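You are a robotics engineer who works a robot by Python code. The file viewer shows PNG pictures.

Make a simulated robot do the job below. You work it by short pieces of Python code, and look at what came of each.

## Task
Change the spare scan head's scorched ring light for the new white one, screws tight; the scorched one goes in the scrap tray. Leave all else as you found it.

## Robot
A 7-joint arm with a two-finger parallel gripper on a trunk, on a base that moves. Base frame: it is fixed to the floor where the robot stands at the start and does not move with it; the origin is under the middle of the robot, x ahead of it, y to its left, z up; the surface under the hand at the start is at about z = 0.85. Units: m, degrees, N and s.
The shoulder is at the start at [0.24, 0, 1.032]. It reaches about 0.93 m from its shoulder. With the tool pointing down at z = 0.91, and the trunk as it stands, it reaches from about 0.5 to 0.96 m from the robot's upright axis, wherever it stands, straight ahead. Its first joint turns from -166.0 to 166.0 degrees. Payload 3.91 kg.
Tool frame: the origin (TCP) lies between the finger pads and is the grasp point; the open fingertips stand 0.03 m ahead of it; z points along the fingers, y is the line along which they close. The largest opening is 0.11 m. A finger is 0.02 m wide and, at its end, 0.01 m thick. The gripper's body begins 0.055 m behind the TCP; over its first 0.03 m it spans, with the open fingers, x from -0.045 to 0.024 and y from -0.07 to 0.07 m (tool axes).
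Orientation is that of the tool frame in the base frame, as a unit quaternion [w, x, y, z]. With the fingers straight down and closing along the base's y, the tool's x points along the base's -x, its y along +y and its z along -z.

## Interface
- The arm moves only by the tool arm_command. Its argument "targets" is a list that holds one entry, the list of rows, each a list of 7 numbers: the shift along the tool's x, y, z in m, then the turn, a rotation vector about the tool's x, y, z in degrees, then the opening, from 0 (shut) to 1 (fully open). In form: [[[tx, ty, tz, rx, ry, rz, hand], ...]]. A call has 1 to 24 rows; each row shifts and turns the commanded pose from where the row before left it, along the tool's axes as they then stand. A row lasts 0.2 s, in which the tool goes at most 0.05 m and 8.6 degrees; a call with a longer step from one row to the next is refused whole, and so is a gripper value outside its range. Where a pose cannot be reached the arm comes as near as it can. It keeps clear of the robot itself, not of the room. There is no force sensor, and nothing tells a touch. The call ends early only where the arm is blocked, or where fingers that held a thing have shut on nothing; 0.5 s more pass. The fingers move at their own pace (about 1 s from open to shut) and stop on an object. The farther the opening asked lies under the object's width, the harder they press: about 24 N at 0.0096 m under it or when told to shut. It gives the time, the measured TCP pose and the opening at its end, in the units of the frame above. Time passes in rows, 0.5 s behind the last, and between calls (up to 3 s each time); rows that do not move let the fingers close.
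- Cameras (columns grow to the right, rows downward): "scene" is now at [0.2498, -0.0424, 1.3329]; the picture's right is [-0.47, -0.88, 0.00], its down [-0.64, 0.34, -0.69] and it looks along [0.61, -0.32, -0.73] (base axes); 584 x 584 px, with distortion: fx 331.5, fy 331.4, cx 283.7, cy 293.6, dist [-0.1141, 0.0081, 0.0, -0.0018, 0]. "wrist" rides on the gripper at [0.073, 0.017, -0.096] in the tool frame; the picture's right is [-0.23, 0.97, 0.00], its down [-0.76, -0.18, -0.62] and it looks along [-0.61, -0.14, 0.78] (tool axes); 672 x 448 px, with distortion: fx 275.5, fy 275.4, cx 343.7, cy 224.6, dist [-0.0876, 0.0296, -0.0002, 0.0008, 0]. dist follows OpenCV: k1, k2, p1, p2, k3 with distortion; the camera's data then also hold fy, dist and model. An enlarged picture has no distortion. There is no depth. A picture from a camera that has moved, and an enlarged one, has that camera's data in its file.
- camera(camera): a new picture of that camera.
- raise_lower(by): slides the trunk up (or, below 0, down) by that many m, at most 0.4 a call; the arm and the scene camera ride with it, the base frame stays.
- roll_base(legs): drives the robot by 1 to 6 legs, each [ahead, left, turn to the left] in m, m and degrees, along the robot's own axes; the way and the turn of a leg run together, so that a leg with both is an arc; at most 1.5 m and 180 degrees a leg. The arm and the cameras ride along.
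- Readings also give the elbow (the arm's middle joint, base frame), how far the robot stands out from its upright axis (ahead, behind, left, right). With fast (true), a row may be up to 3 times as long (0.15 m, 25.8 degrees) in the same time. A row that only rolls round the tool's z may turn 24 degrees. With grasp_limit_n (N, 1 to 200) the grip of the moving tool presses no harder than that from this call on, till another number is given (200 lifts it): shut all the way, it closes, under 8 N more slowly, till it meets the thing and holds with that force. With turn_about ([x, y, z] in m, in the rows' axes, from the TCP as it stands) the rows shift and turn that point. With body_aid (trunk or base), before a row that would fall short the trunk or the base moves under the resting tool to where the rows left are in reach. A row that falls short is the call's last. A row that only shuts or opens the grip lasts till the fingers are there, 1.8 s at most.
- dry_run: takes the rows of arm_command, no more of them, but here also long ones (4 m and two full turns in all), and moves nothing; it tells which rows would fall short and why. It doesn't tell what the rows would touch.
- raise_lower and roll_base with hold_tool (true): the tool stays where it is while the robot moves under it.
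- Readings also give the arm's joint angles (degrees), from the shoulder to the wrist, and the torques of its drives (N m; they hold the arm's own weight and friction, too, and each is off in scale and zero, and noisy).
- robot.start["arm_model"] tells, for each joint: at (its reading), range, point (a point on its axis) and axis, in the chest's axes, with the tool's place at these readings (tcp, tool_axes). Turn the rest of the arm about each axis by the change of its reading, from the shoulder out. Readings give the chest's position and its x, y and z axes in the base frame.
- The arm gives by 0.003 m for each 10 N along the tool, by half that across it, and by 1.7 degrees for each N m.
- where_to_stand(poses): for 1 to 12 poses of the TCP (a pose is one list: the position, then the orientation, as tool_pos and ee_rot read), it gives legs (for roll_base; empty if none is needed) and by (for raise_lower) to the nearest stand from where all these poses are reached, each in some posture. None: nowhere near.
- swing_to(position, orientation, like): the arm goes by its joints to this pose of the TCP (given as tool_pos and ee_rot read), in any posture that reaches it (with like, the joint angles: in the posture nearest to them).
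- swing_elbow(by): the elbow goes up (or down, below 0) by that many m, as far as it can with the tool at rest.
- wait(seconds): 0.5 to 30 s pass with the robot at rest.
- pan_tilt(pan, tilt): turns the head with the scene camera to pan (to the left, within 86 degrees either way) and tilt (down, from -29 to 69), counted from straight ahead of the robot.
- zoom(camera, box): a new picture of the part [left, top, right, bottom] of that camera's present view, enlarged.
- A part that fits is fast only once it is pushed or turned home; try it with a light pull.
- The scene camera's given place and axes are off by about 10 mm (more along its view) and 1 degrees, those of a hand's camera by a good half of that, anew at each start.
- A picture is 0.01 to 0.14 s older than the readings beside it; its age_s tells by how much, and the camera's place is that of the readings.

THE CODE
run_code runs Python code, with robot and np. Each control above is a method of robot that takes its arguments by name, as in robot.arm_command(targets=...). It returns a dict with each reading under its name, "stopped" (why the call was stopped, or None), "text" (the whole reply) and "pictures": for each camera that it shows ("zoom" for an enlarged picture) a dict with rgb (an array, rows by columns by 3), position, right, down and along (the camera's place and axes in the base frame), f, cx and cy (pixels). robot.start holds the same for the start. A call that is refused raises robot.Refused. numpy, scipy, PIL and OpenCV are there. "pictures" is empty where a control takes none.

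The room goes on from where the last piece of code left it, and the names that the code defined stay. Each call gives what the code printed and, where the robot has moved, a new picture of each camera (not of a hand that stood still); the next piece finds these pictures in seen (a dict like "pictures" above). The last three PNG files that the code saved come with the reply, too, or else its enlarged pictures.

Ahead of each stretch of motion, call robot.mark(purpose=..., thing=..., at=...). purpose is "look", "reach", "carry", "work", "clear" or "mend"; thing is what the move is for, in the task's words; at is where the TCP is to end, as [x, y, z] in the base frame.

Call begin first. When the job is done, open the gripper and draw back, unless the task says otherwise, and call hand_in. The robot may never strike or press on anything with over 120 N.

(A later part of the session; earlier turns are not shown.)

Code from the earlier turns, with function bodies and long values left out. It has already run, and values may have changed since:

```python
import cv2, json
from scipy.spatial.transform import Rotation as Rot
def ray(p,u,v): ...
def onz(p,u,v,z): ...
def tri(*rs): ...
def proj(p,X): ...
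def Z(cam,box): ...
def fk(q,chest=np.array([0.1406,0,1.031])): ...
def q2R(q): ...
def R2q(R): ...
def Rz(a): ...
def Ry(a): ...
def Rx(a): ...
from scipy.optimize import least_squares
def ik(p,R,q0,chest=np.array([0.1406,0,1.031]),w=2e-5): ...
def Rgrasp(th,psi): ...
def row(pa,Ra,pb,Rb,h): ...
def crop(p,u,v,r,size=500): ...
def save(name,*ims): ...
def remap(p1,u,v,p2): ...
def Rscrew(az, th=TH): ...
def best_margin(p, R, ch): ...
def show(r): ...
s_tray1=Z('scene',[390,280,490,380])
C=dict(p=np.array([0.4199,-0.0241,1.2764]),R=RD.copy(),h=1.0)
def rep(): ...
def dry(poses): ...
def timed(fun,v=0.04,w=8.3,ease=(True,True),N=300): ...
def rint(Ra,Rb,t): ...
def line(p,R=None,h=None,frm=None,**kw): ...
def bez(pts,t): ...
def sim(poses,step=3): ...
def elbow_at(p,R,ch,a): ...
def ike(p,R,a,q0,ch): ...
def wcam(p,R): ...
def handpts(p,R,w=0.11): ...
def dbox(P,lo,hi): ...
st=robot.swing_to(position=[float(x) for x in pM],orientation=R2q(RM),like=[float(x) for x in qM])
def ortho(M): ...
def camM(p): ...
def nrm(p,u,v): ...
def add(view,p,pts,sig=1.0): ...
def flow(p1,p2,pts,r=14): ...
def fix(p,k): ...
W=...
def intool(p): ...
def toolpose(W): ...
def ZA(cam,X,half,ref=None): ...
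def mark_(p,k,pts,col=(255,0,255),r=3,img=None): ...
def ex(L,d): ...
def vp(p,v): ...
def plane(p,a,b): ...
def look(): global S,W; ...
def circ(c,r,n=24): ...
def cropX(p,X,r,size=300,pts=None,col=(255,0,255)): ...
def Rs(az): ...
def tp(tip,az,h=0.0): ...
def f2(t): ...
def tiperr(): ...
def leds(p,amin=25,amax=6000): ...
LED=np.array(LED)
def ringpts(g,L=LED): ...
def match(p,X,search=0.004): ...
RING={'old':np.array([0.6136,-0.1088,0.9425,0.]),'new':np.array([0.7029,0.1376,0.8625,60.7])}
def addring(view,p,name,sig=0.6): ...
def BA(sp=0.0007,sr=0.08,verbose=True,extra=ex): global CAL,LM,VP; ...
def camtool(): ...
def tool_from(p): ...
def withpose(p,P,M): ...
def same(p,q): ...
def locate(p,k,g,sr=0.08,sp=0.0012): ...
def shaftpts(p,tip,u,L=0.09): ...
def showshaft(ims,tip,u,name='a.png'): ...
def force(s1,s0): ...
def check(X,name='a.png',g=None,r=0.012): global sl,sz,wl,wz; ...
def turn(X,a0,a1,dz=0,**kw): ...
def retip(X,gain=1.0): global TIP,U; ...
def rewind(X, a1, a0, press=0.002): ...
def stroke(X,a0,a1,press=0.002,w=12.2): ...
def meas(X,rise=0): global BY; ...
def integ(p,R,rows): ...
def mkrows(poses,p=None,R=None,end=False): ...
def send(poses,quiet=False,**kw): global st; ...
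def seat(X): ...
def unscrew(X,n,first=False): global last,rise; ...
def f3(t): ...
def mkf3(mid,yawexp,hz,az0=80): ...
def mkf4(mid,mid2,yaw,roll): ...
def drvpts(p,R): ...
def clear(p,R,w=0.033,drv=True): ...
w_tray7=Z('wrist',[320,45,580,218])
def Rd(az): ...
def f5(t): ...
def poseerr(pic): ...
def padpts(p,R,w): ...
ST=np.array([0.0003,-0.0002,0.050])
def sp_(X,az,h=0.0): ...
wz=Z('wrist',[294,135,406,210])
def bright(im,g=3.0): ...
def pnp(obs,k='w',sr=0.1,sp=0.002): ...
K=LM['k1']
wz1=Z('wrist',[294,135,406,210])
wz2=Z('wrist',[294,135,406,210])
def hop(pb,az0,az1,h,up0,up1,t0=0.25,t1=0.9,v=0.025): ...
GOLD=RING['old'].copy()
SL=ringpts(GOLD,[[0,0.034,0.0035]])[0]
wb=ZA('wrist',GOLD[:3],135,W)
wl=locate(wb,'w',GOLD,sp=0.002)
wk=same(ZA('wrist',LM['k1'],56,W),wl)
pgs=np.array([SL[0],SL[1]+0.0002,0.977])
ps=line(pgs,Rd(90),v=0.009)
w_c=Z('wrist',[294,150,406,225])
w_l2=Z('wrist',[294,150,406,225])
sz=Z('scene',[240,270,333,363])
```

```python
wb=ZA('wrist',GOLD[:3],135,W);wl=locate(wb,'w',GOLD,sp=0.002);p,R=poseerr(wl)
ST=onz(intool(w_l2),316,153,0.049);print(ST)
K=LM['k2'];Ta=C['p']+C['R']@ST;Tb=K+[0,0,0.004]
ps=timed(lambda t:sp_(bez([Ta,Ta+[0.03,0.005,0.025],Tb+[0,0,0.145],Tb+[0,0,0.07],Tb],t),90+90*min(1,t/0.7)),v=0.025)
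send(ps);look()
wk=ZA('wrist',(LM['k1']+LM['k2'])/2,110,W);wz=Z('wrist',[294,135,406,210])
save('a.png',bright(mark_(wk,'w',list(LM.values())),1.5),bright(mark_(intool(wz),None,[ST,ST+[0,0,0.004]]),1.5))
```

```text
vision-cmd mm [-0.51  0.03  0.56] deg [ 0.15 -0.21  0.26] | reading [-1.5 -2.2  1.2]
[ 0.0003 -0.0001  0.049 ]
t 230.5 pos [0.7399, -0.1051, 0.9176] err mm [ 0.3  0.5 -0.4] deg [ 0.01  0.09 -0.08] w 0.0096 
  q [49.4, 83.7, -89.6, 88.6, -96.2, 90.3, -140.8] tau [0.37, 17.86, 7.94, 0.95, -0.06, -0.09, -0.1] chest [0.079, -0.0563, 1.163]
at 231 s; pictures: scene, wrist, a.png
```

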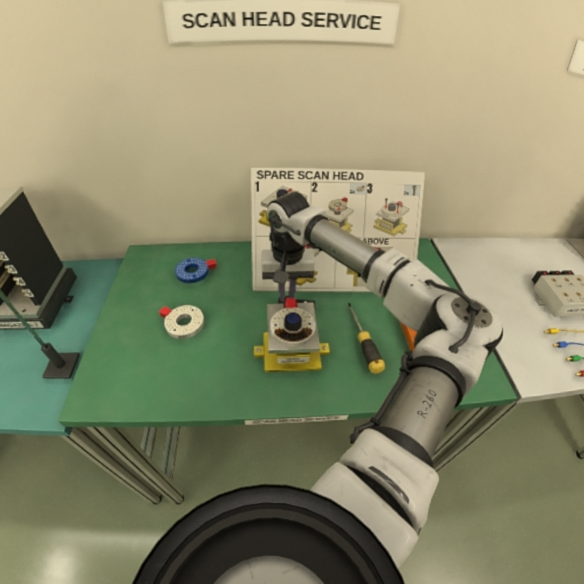

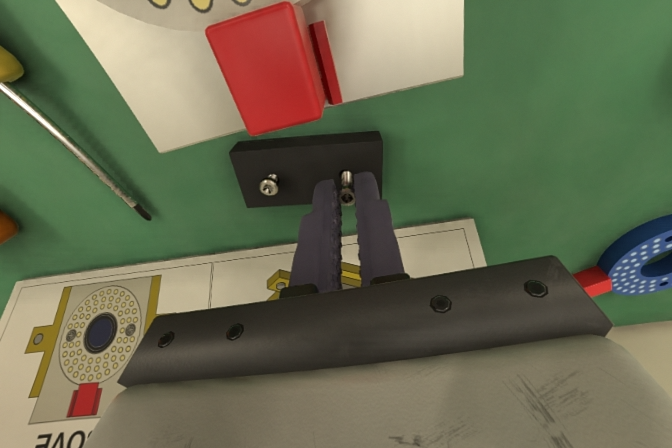

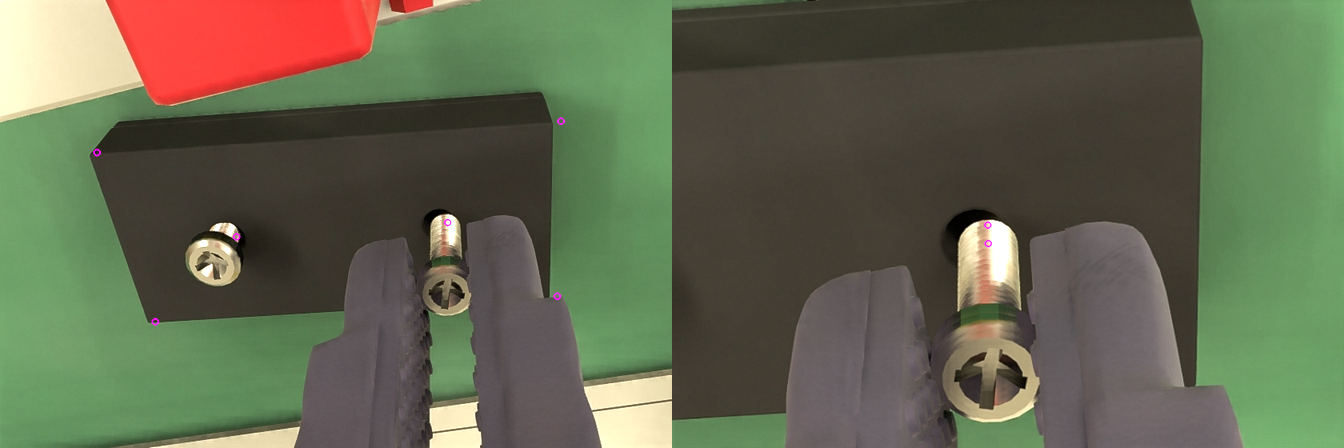

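```python
wl=pnp([(wk,LM['kNR'],(90.5,155)),(wk,LM['kFR'],(149,322.5)),(wz,LM['kNL'],(1201.5-672,40)),(wz,LM['k2'],(302,238))])
p,R=poseerr(wl);e=p+R@ST-K;print('tip-hole',e*1e3)
C['p']=C['p']+(p+R@ST-C['p']-C['R']@ST)*[0.9,0.75,1]
send([sp_(K+[0,0,z],180) for z in (0.002,0.0008)]);look()
wz1=Z('wrist',[294,135,406,210]);wt=intool(wz1);wt['rgb']=bright(wt['rgb'],1.8)
save('a.png',wt['rgb'],cropX(wt,ST,0.007,448,np.vstack([circ(ST+[0,0,0.0008],0.0035)])))
```

```text
res px [-0.3 -0.7 -0.2 -0.1 -1.7 -1.   2.1  1.6]
vision-cmd mm [-0.65  1.32 -1.23] deg [ 0.08  0.06 -0.05] | reading [-0.2 -0.4 -1.8]
tip-hole [-0.7664  1.3838  2.7622]
t 231.1 pos [0.7412, -0.1072, 0.9166] err mm [ 1.5 -1.6  1.8] deg [ 0.01 -0.02 -0.08] w 0.0096 
  q [49.4, 83.7, -89.6, 88.3, -96.3, 90.2, -141.0] tau [-0.81, 17.43, 7.82, 0.64, 0.01, -0.03, -0.03] chest [0.079, -0.0563, 1.163]
at 231 s; pictures: scene, wrist, a.png
```

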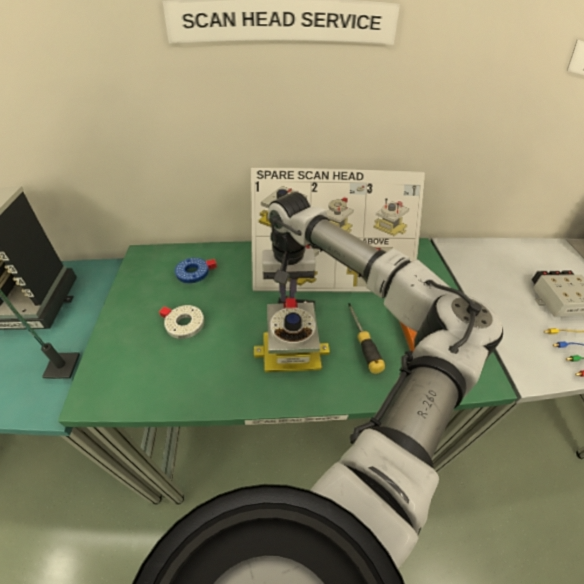

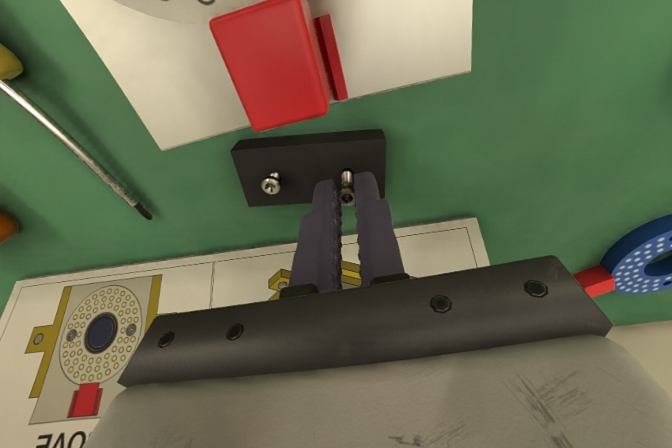

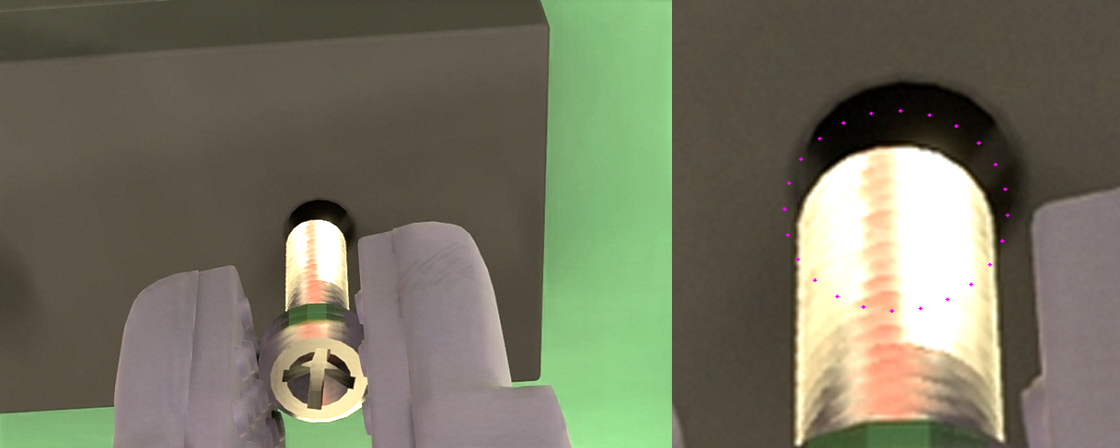

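```python
wk1=ZA('wrist',(LM['k1']+LM['k2'])/2,110,W);wz1=Z('wrist',[294,135,406,210])
def track(p1,uv,p2,r=16,s=30):
    u2,v2=(uv[0]-p1['cx'])/p1['f']*p2['f']+p2['cx'],(uv[1]-p1['cy'])/p1['f']*p2['f']+p2['cy']
    a=cv2.getRectSubPix(p1['rgb'],(2*r+1,2*r+1),tuple(map(float,uv))).astype(np.float32);b=cv2.getRectSubPix(p2['rgb'],(2*(r+s)+1,)*2,(float(u2),float(v2))).astype(np.float32)
    m=cv2.matchTemplate(b,a,cv2.TM_CCOEFF_NORMED);y,x=np.unravel_index(m[1:-1,1:-1].argmax(),m[1:-1,1:-1].shape);y+=1;x+=1
    dx=0.5*(m[y,x-1]-m[y,x+1])/(m[y,x-1]-2*m[y,x]+m[y,x+1]);dy=0.5*(m[y-1,x]-m[y+1,x])/(m[y-1,x]-2*m[y,x]+m[y+1,x])
    return (u2+x-s+dx,v2+y-s+dy)
wl1=pnp([(wk1,LM['kNR'],track(wk,(90.5,155),wk1)),(wk1,LM['kFR'],track(wk,(149,322.5),wk1)),(wz1,LM['kNL'],track(wz,(1201.5-672,40),wz1))])
p,R=poseerr(wl1);e=p+R@ST-K;print('tip-hole',e*1e3)
```

```text
res px [ 0.2 -0.2 -0.   0.4 -0.1 -0.1]
vision-cmd mm [ 0.27 -0.67  1.02] deg [ 0.05  0.05 -0.06] | reading [ 0.4 -0.8  0.8]
tip-hole [ 0.2292 -0.5961  1.7868]
at 231 s; pictures: 378_zoom.png, 379_zoom.png
```

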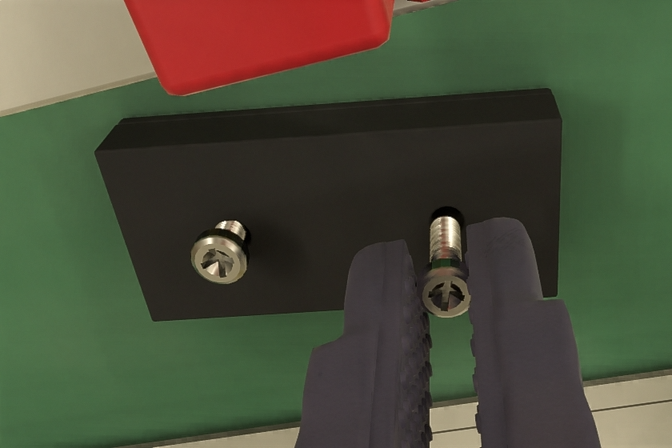

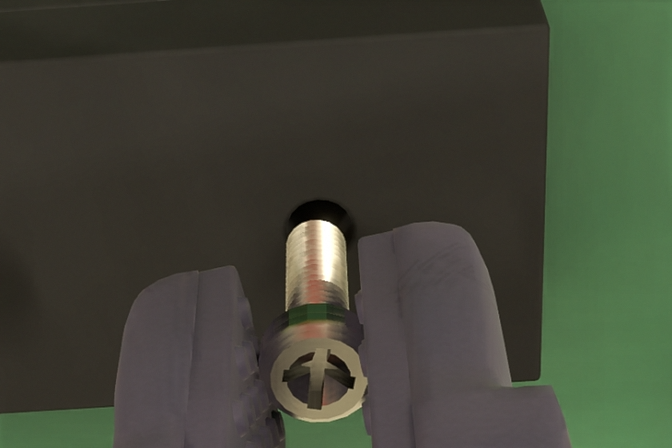

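```python
C['p']=C['p']+np.array([0.0002,-0.0005,0.001])
send([sp_(K+[0,0,z],180) for z in (0.0008,-0.001,-0.004,-0.008,-0.0115)]);look()
wz2=Z('wrist',[294,135,406,210]);save('a.png',bright(wz1['rgb'],1.5),bright(wz2['rgb'],1.5))
```

```text
t 232.6 pos [0.7399, -0.1064, 0.9022] err mm [ 0.3 -0.8 -0.3] deg [ 0.01 -0.02 -0.08] w 0.0096 
  q [49.5, 82.8, -90.7, 88.4, -97.2, 89.1, -141.0] tau [-0.26, 17.72, 7.97, 0.61, -0.06, -0.1, -0.04] chest [0.0789, -0.0563, 1.163]
at 233 s; pictures: scene, wrist, a.png
```

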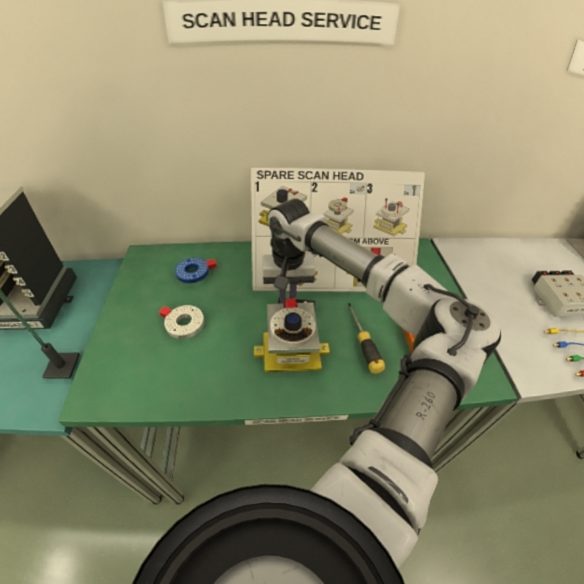

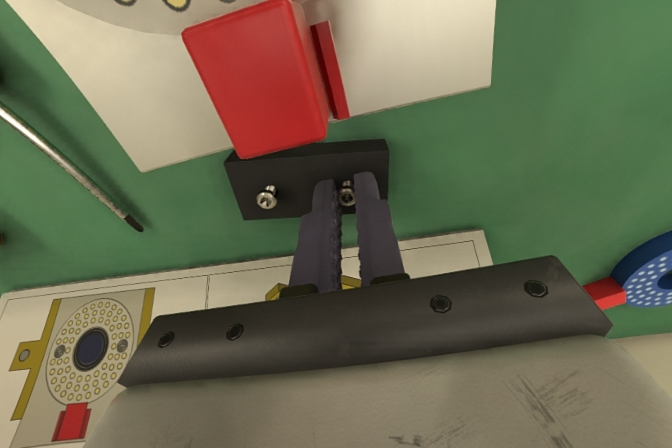

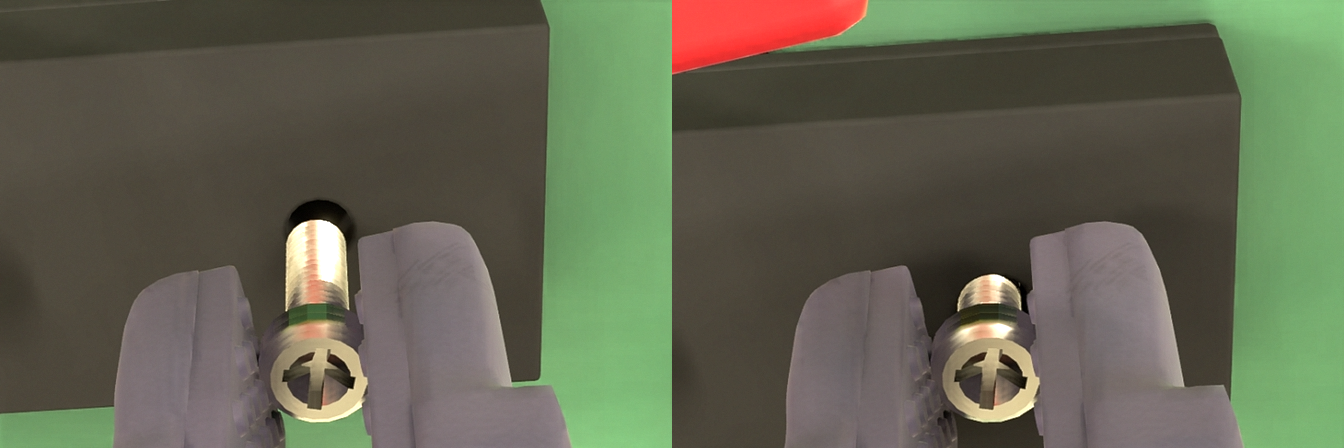

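```python
for a,b in [((793-672,133),(630-584,122)),((1146-672,50),(964-584,110)),((1181-672,382),(1133-584,385))]:
    print('tray',*tri(ray(vp(w_tray7,'w7'),*a),ray(vp(s_tray1,'s1'),*b)))
print(onz(vp(s_tray1,'s1'),741-584,398,0.88))
robot.mark(purpose='clear',thing='left screw',at=list(map(float,C['p']+[0,0,0.05])))
send([(C['p'],C['R'],0.19)]);look();wz2=Z('wrist',[240,135,408,247]);Wk=W;wzk=wz2
ps=hop([GOLD[0],GOLD[1],0.985],180,180,1.0,0.15,0.045);ps=[(p,R,0.19 if i<2 else 1.0) for i,(p,R,h) in enumerate(ps)]
print(np.array([p for p,R,h in ps]).round(3).tolist())
robot.mark(purpose='reach',thing='scorched ring light',at=[float(GOLD[0]),float(GOLD[1]),0.962])
send(ps);look()
wb=ZA('wrist',GOLD[:3],150,W);wl=locate(wb,'w',GOLD,sp=0.002);p,R=poseerr(wl)
save('a.png',bright(wz2['rgb'],1.3),mark_(wl,None,np.vstack([circ(GOLD[:3],0.045,36),circ(GOLD[:3]-[0,0,0.014],0.045,36),circ(GOLD[:3],0.019,18)]),r=1.5))
```

```text
tray [ 0.7323 -0.3785  0.8749] [0.0004, 0.0004]
tray [ 0.7299 -0.5376  0.8776] [0.0021, 0.0021]
tray [ 0.5773 -0.5384  0.8771] [0.0007, 0.0007]
[ 0.5766 -0.3752  0.88  ]
t 233.1 pos [0.7399, -0.1064, 0.9021] err mm [ 0.3 -0.8 -0.4] deg [ 0.01 -0.02 -0.08] w 0.021 
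  q [49.5, 82.8, -90.7, 88.4, -97.2, 89.1, -141.0] tau [-0.45, 17.96, 7.91, 0.81, 0.0, -0.01, -0.05] chest [0.079, -0.0563, 1.163]
[[0.74, -0.106, 0.915], [0.739, -0.106, 0.939], [0.735, -0.106, 0.964], [0.727, -0.106, 0.987], [0.712, -0.106, 1.006], [0.69, -0.107, 1.018], [0.666, -0.107, 1.022], [0.642, -0.108, 1.019], [0.621, -0.108, 1.008], [0.614, -0.108, 0.992], [0.613, -0.108, 0.985]]
t 235.8 pos [0.6121, -0.109, 0.9871] err mm [-1.2 -0.6  2.1] deg [ 0.12 -0.14  0.15] w 0.11 
  q [65.0, 87.0, -83.7, 116.8, -90.0, 96.8, -128.4] tau [-0.79, 14.56, 7.74, -0.16, 0.08, 0.06, -0.05] chest [0.079, -0.0563, 1.1624]
vision-cmd mm [-0.68 -0.44  0.61] deg [ 0.05 -0.17  0.12] | reading [-2.3 -0.4  0.3]
at 236 s; pictures: scene, wrist, a.png
```

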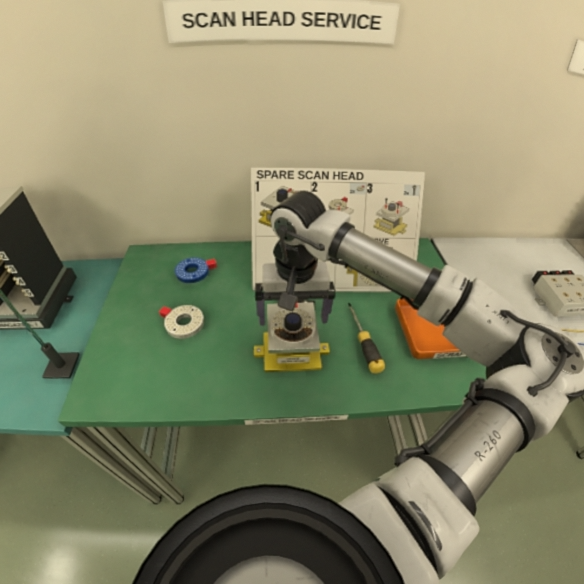

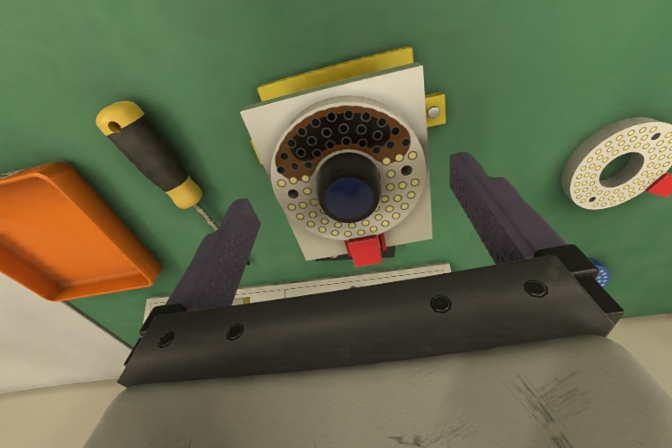

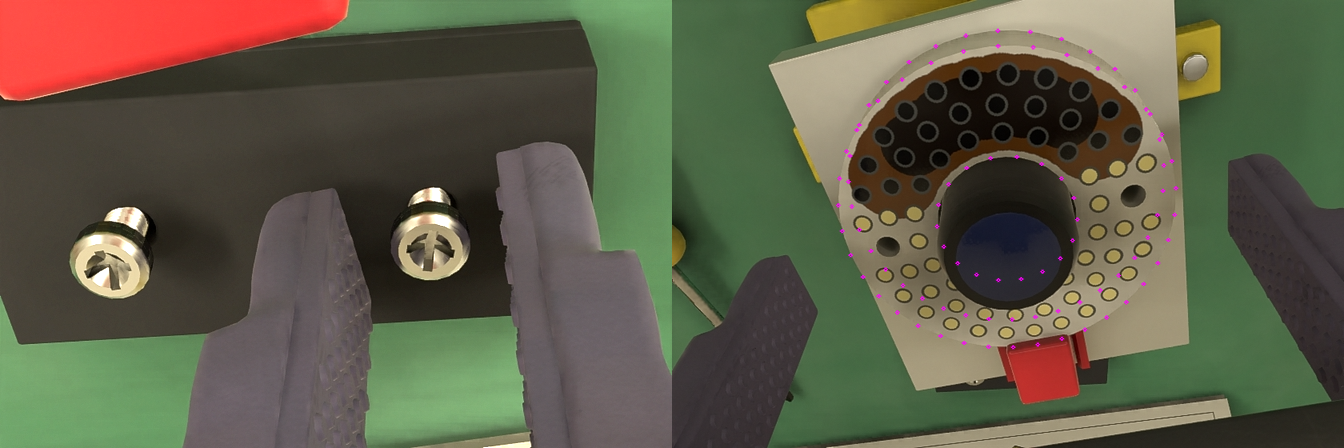

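```python
addring('w10',wb,'old');w_new10=Z('wrist',[522,110,672,210]);addring('w10',w_new10,'new');s_old=Z('scene',[245,280,338,373]);w_old=wb
C['p']=C['p']+np.array([-0.0005,-0.0004,0.0005])
pgs=np.array([GOLD[0],GOLD[1],0.9622]);ps=line(pgs,Rd(180),0.92,v=0.012);send(ps+[(pgs,Rd(180),0.0)],grasp_limit_n=200)
a=Z('wrist',[195,85,495,285])
robot.mark(purpose='carry',thing='scorched ring light',at=[0.65,-0.458,0.887])
if abs(st['width']-0.09)<0.004:
    send(line(pgs+[0,0,0.008],v=0.002));b=Z('wrist',[195,85,495,285]);save('a.png',a['rgb'],b['rgb']);save('b.png',Z('scene',[245,280,338,373])['rgb'])
```

```text
w10 old 28; w10 new 61; t 237.8 pos [0.6133, -0.11, 0.9613] err mm [ 0.  -1.6 -0.9] deg [ 0.12 -0.14  0.26] w 0.0897 
  q [65.2, 85.5, -86.5, 116.9, -92.5, 95.0, -128.7] tau [0.1, 14.22, 7.47, 0.01, -0.06, 0.07, -0.02] chest [0.079, -0.0563, 1.1624]
t 239.3 pos [0.6139, -0.1079, 0.9704] err mm [0.6 0.5 0.2] deg [ 0.12 -0.14  0.26] w 0.0897 
  q [65.1, 86.1, -85.6, 116.8, -91.6, 95.5, -128.6] tau [0.15, 14.69, 8.03, -0.15, 0.07, 0.01, -0.1] chest [0.079, -0.0563, 1.1623]
at 239 s; pictures: scene, wrist, a.png, b.png
```

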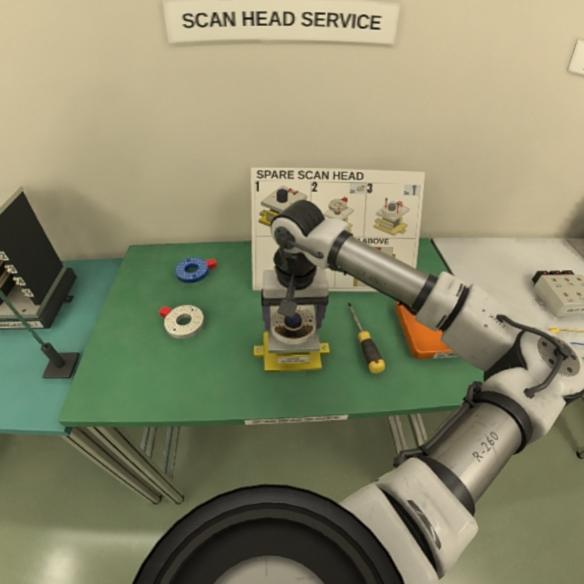

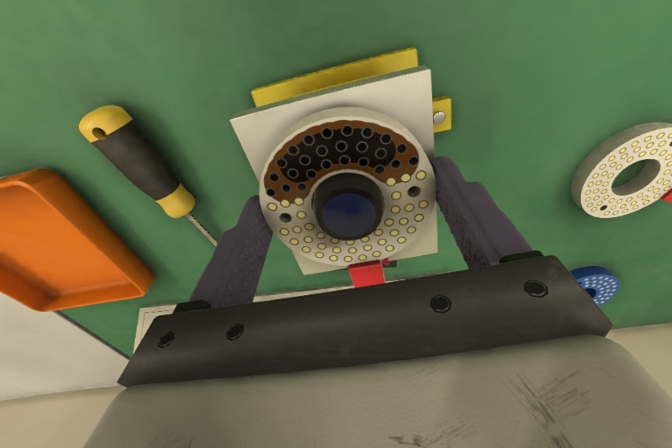

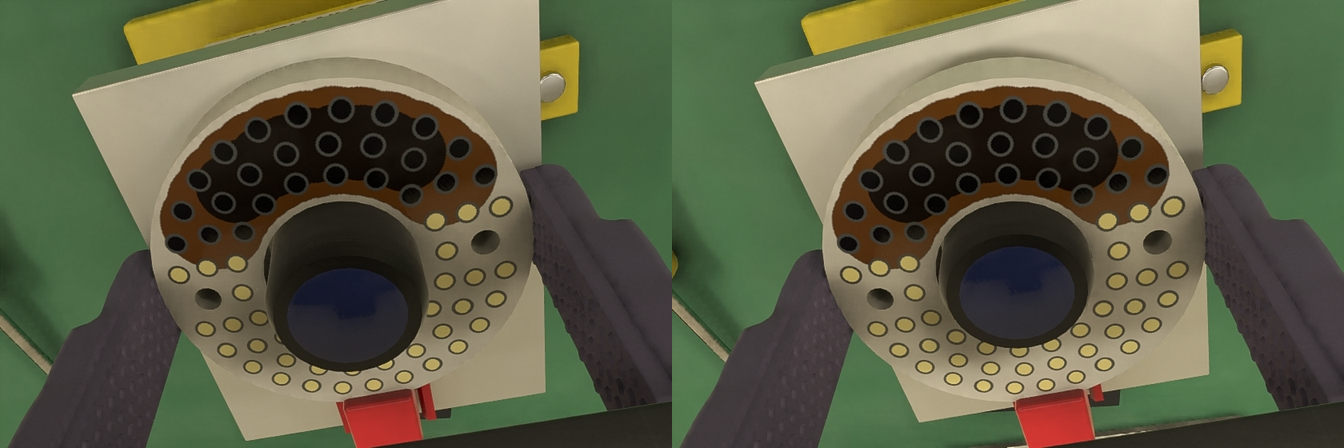

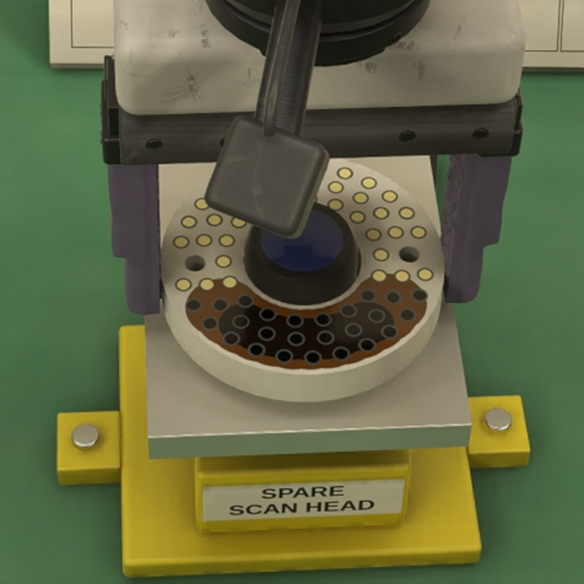

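```python
pa=C['p'].copy();p1=pa+[0,0,0.036];pt=np.array([0.646,-0.455,0.8858])
ps=line(p1,v=0.012,ease=(True,False))
ps+=timed(lambda t:(bez([p1,p1+[0,0,0.04],[0.63,-0.3,1.03],pt+[0,0,0.12],pt+[0,0,0.06],pt],t),Rd(180-30*np.clip((t-0.15)/0.7,0,1)),0.0),v=0.035,ease=(False,True))
ps=ps[:-1]+[(pt+[0,0,0.003],Rd(150),0.0),ps[-1]]
t=dry(ps);print(len(ps),t)
if t=='every row is in reach':
    send(ps);look();save('a.png',Z('wrist',[150,50,540,310])['rgb']);s_bare=Z('scene',[245,280,338,373]);save('b.png',s_bare['rgb'])
```

```text
19 every row is in reach
t 243.4 pos [0.6481, -0.458, 0.8861] err mm [ 2.  -3.   0.3] deg [ 0.01 -0.02  0.13] w 0.0897 
  q [77.3, 82.5, -91.1, 73.1, -96.9, 86.9, -154.0] tau [-0.93, 19.88, 7.72, 0.59, -0.05, -0.08, 0.0] chest [0.0791, -0.0563, 1.1623]
at 243 s; pictures: scene, wrist, a.png, b.png
```

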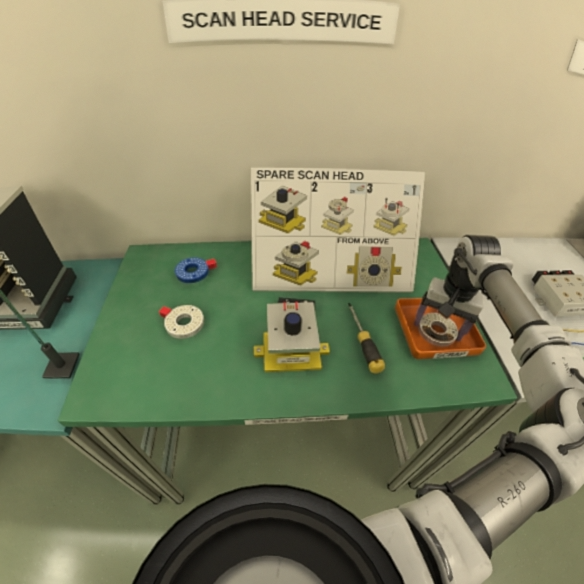

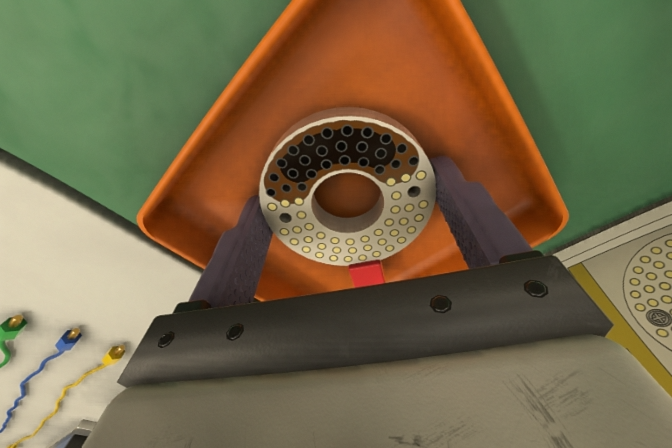

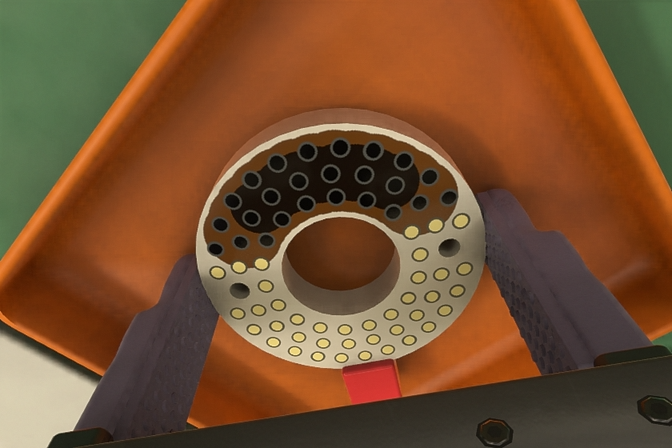

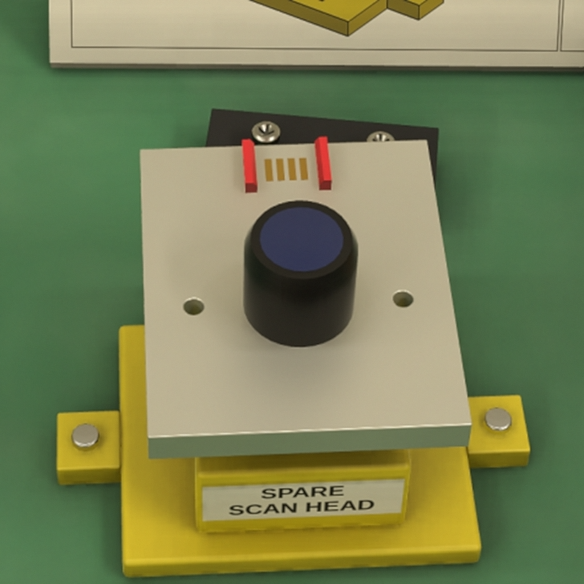

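```python
BA(sp=0.001,sr=0.1,verbose=False);GN=RING['new'].copy();GOLD=RING['old'].copy();print(RING)
robot.mark(purpose='clear',thing='scorched ring light',at=list(map(float,C['p']+[0,0,0.06])))
send([(C['p'],C['R'],0.97)]);a=Z('wrist',[150,50,540,310])
ps=hop([GN[0],GN[1],0.912],150,GN[3],0.97,0.22,0.19,0.15,0.85,v=0.048)
print(len(ps),np.array([clear(p,R,0.107,False) for p,R,h in ps]).min(0),dry(ps))
robot.mark(purpose='reach',thing='new white ring light',at=[float(GN[0]),float(GN[1]),0.8822])
send(ps);look()
wb=ZA('wrist',GN[:3],130,W);wl=locate(wb,'w',GN,sp=0.003);p,R=poseerr(wl)
save('a.png',a['rgb'],mark_(wl,None,np.vstack([ringpts(GN),circ(GN[:3],0.045,36),circ(GN[:3]-[0,0,0.014],0.045,36)]),r=1.5))
```

```text
{'old': array([ 0.6131, -0.1083,  0.9438,  0.0708]), 'new': array([ 0.7037,  0.1385,  0.8617, 60.7877])}
t 244.2 pos [0.6482, -0.458, 0.8861] err mm [ 2.1 -3.   0.3] deg [ 0.01 -0.02  0.13] w 0.1065 
  q [77.3, 82.5, -91.1, 73.1, -96.9, 86.8, -154.0] tau [-0.24, 19.89, 7.35, 1.07, 0.02, 0.01, -0.03] chest [0.079, -0.0563, 1.1623]
19 [0.0632 0.0756 0.0285 0.    ] every row is in reach
t 248.5 pos [0.7054, 0.1353, 0.9126] err mm [ 1.7 -3.2  0.6] deg [-0.05  0.07  0.16] w 0.1065 
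  q [24.4, 90.1, -96.7, 89.2, -89.7, 83.4, 3.9] tau [-0.54, 17.87, 8.15, 0.03, -0.01, -0.11, 0.0] chest [0.0779, -0.057, 1.1625]
vision-cmd mm [ 1.13 -2.55  0.19] deg [-0.02  0.02  0.17] | reading [ 0.5 -3.1  0.7]
at 248 s; pictures: scene, wrist, a.png
```

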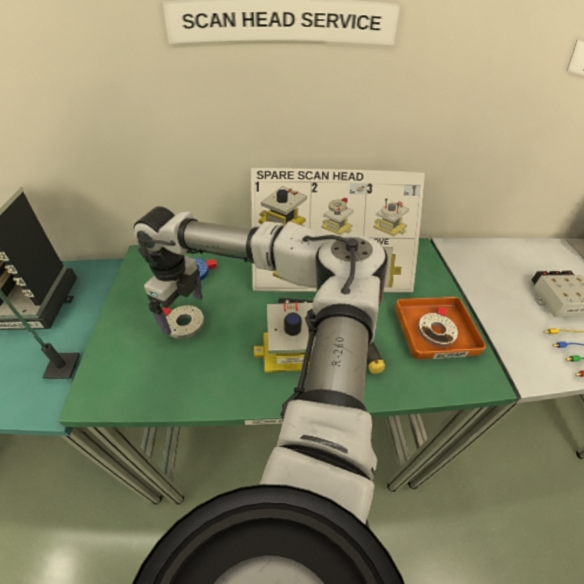

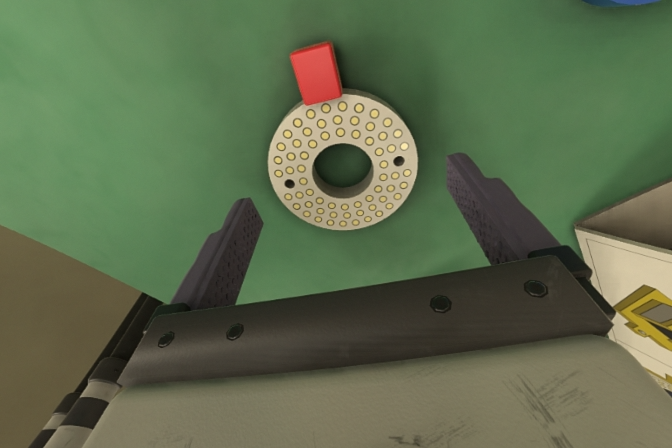

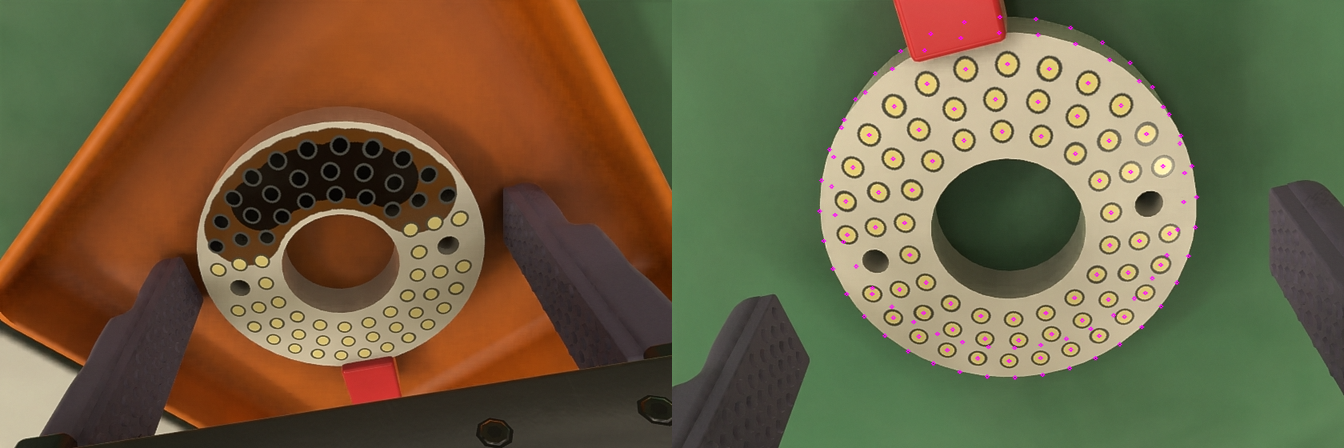

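```python
addring('w11',wb,'new');dC=np.array([0.0011,-0.0025,0.0002]);C['p']=C['p']+dC
pgs=np.array([GN[0],GN[1],0.8813]);Rn=Rd(GN[3]-0.15);ps=line(pgs,Rn,0.97,v=0.012);send(ps+[(pgs,Rn,0.0)])
look();a=Z('wrist',[165,50,525,290])
def ring_in_tool(pic,g0=np.array([0,0,0.0196,0,0,0.])):
    pt_=intool(pic);L=LED*[1,-1,1];i,d=match(pt_,L+g0[:3])
    s=least_squares(lambda x:(proj(pt_,L[i]@Rot.from_rotvec(x[3:]).as_matrix().T+x[:3])-d).ravel(),g0,x_scale=1e-3,loss='soft_l1')
    print('ring in tool',len(i),(s.x[:3]*1e3).round(2),np.degrees(s.x[3:]).round(2),'rms',s.fun.std().round(2));return s.x
gt=ring_in_tool(a)
robot.mark(purpose='carry',thing='new white ring light',at=[float(GOLD[0]),float(GOLD[1]),0.9634])
ph=np.array([GOLD[0],GOLD[1],GOLD[2]+gt[2]+0.040])
ps=hop(ph,GN[3]-0.15,0,0.0,0.16,0.04,0.15,0.85,v=0.035);print(np.array([p for p,R,h in ps]).round(3).tolist())
if abs(st['width']-0.09)<0.003:
    send(ps+[ps[-1]]*2);look();wb=Z('wrist',[165,10,555,270]);gt=ring_in_tool(wb);sz=Z('scene',[245,265,338,358])
    save('a.png',mark_(wb,'w',list(LM.values())));save('b.png',mark_(sz,'s',list(LM.values())))
```

```text
w11 new 64; t 251.0 pos [0.7023, 0.1403, 0.8816] err mm [-1.4  1.9  0.3] deg [0.1  0.03 0.36] w 0.0895 
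  q [23.6, 87.8, -99.0, 88.6, -91.9, 80.9, 4.4] tau [-0.67, 18.12, 7.65, 0.02, -0.14, 0.04, 0.0] chest [0.0779, -0.057, 1.1625]
ring in tool 63 [-0.84 -0.2  18.92] [ 0.05 -0.02  0.6 ] rms 0.16
[[0.704, 0.138, 0.898], [0.702, 0.135, 0.93], [0.698, 0.123, 0.961], [0.691, 0.103, 0.985], [0.681, 0.076, 1.002], [0.67, 0.048, 1.013], [0.659, 0.018, 1.021], [0.648, -0.013, 1.026], [0.637, -0.044, 1.028], [0.626, -0.074, 1.026], [0.618, -0.095, 1.021], [0.614, -0.107, 1.012], [0.613, -0.108, 1.003]]
t 254.2 pos [0.612, -0.1049, 1.0029] err mm [-1.2  3.4  0.1] deg [-0.22 -0.02  0.26] w 0.0895 
  q [65.2, 99.5, -88.8, 116.6, -81.1, 87.0, 51.0] tau [0.19, 14.77, 8.27, -1.67, 0.02, 0.08, -0.06] chest [0.0779, -0.0573, 1.1627]
ring in tool 53 [-0.78 -0.2  18.87] [ 0.02 -0.04  0.6 ] rms 0.11
at 254 s; pictures: scene, wrist, a.png, b.png
```

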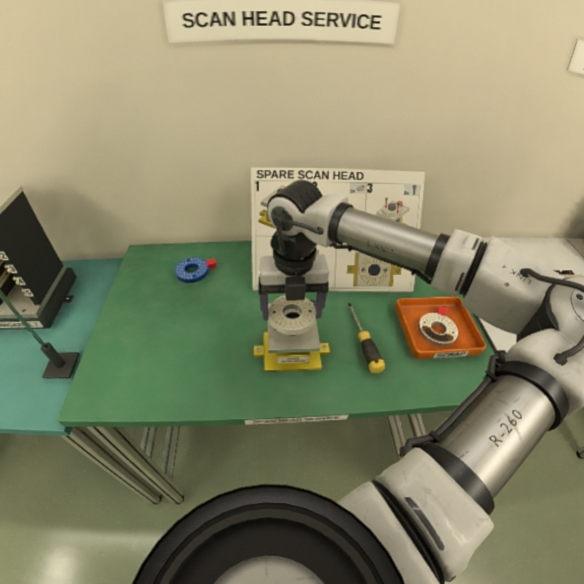

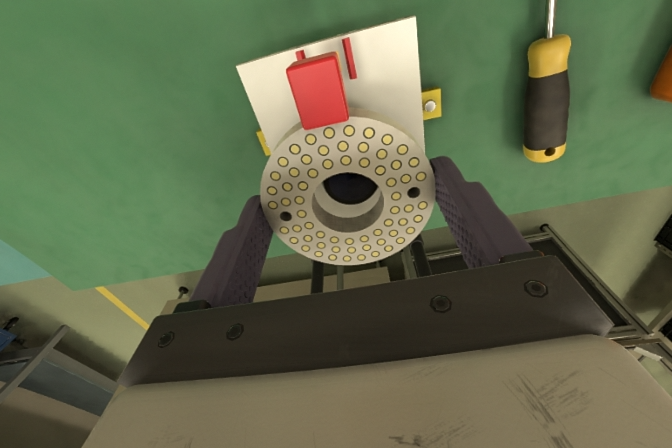

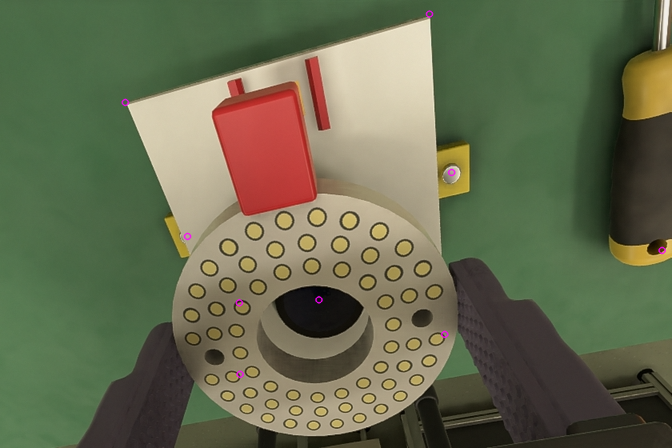

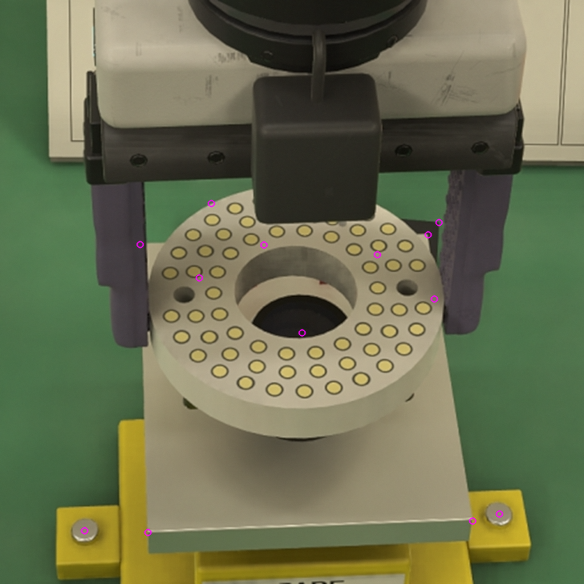

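```python
def scene_loc(sz,ref=None):
    # place the scene camera by fixed features tracked from the picture with the old ring on
    names=['boltL','boltR','pNL','pNR'];obs=[]
    p0=fix(sz,'s')
    for n in names:
        uv=proj(SREF,LM[n])[0];obs.append((sz,LM[n],np.array(track(SREF,uv,sz,r=18,s=14))))
    return pnp(obs,'s',sr=0.02,sp=0.0015)
SREF=locate(s_old,'s',GOLD,sr=0.02,sp=0.0015)
def ring_world(pics,g0,tilt=False):
    ms=[(p,)+match(p,ringpts(g0),0.005) for p in pics]
    def pts(x): return LED@(Rot.from_rotvec([x[4],x[5],0]).as_matrix()@Rz(x[3]*100)).T+x[:3]
    s=least_squares(lambda x:np.r_[np.concatenate([(proj(p,pts(x)[i])-d).ravel() for p,i,d in ms]),x[4:]*(10 if tilt else 3000)],np.r_[g0/[1,1,1,100],0,0],x_scale=1e-3,loss='soft_l1')
    g=s.x[:4]*[1,1,1,100];print('ring-seat mm',((g[:3]-GOLD[:3])*1e3).round(2),'yaw',round(g[3]-GOLD[3],2),'tilt',np.degrees(s.x[4:]).round(2),[len(m[1]) for m in ms],'rms',s.fun.std().round(2));return g
look();wb2=Z('wrist',[165,10,555,270]);sz2=Z('scene',[245,265,338,358]);wc=Z('wrist',[228,5,453,155])
sl=scene_loc(sz2);g0=np.r_[GOLD[:3]+[-0.002,0.002,0.04],0]
ring_world([scene_loc(sz)],g0);ring_world([sl],g0)
wcf=fix(wc,'w')
save('a.png',*[cropX(wcf,LM[n],0.006,300,[LM[n]]) for n in('pFL','pFR','boltR')]);print(proj(wcf,[LM[n] for n in('pFL','pFR','boltR')]),[0.006*wcf['f']/((LM[n]-wcf['position'])@wcf['along']) for n in('pFL','pFR','boltR')])
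save('b.png',wc['rgb'])
```

```text
res px [-0.1  0.   0.1 -0.1 -0.1  0.1  0.1 -0. ]
res px [-0.1  0.   0.1 -0.1 -0.1  0.1  0.1 -0. ]
ring-seat mm [-0.6   2.5  38.69] yaw -0.32 tilt [-0.  0.] [53] rms 0.16
ring-seat mm [-0.64  2.5  38.73] yaw -0.32 tilt [-0.  0.] [53] rms 0.17
[[ 33.1447 182.7763]
 [552.3034  31.991 ]
 [590.1122 302.3253]] [np.float64(30.861368335448077), np.float64(33.973301674732085), np.float64(20.026182251594868)]
at 254 s; pictures: a.png, b.png
```

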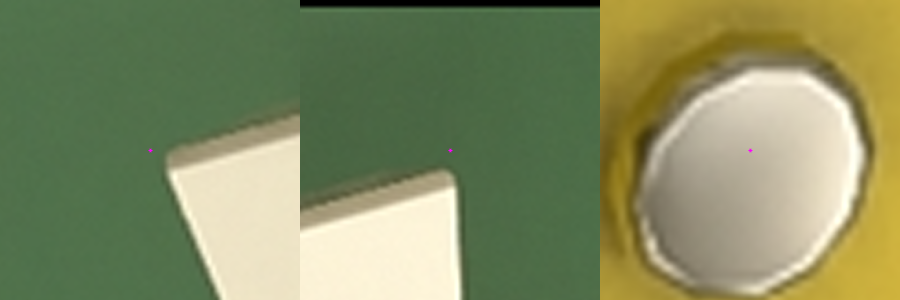

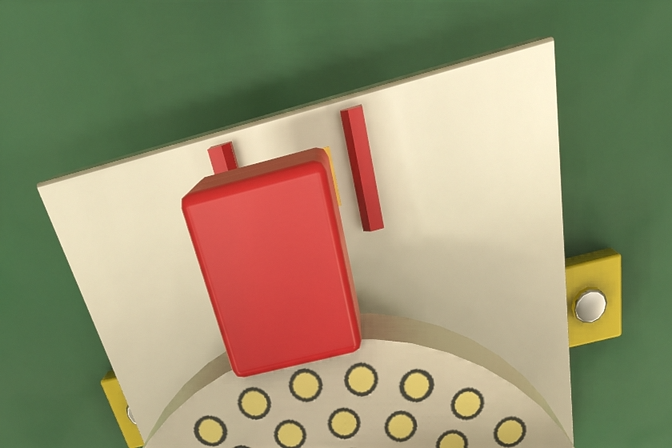

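```python
uvs=[(36.5,184.5),(553.5,36.5),(590.5,306)];nm=('pFL','pFR','boltR')
wl=pnp([(wc,LM[n],uv) for n,uv in zip(nm,uvs)]);p,R=poseerr(wl)
g=ring_world([sl,same(wb2,wl)],g0,True)
RT=gt[:3].copy()
def rp(X,az): return np.array(X)-Rd(az)@RT,Rd(az),0.0
C['p']=g[:3]-C['R']@RT
send([rp(GOLD[:3]+[0,0,z],0.3) for z in (0.037,0.0345,0.0328,0.0328)]);look()
def ringcheck(z):
    global wc,uvs,g,wl,sl,wb2
    wb2=Z('wrist',[165,10,555,270]);sz2=Z('scene',[245,270,338,363]);wc2=Z('wrist',[220,5,460,165])
    sl=scene_loc(sz2);g=ring_world([sl],np.r_[GOLD[:3]+[0,0,z],0])
    pr=proj(fix(wc2,'w'),[LM[n] for n in nm]);new=[]
    for uv,q in zip(uvs,pr):
        fake=dict(wc2);fake.update(f=wc['f'],cx=wc['cx']+q[0]-uv[0],cy=wc['cy']+q[1]-uv[1]);new.append(track(wc,uv,fake,r=14,s=14))
    wl=pnp([(wc2,LM[n],uv) for n,uv in zip(nm,new)]);poseerr(wl)
    g=ring_world([sl,same(wb2,wl)],np.r_[GOLD[:3]+[0,0,z],0],True)
    save('a.png',wb2['rgb']);save('b.png',sz2['rgb'])
ringcheck(0.0328)
```

```text
res px [-0.2  0.6  0.2  0.1  0.  -1. ]
vision-cmd mm [-0.75  2.21 -0.79] deg [-0.18 -0.1   0.32] | reading [-1.2  2.1 -1. ]
ring-seat mm [-1.34  2.44 39.51] yaw -0.43 tilt [-0.25  0.06] [53, 56] rms 0.35
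t 255.2 pos [0.6145, -0.1092, 0.9949] err mm [ 0.6 -0.7 -0.6] deg [-0.22 -0.02 -0.04] w 0.0895 
  q [65.3, 99.1, -89.7, 116.3, -81.8, 86.5, 50.6] tau [-0.64, 14.03, 7.99, -1.6, -0.09, -0.06, -0.06] chest [0.0779, -0.0573, 1.1627]
res px [ 0.1 -0.1 -0.1 -0.2 -0.   0.2 -0.   0.1]
ring-seat mm [ 0.83 -0.39 32.16] yaw -0.33 tilt [-0.  0.] [53] rms 0.15
res px [-0.3  0.7  0.1  0.2  0.1 -1.4]
vision-cmd mm [ 0.13 -0.49 -0.23] deg [-0.22 -0.1   0.05] | reading [-0.2 -1.9  0.4]
ring-seat mm [ 0.25 -0.44 32.8 ] yaw -0.42 tilt [-0.23  0.03] [53, 57] rms 0.3
at 255 s; pictures: scene, wrist, a.png, b.png
```

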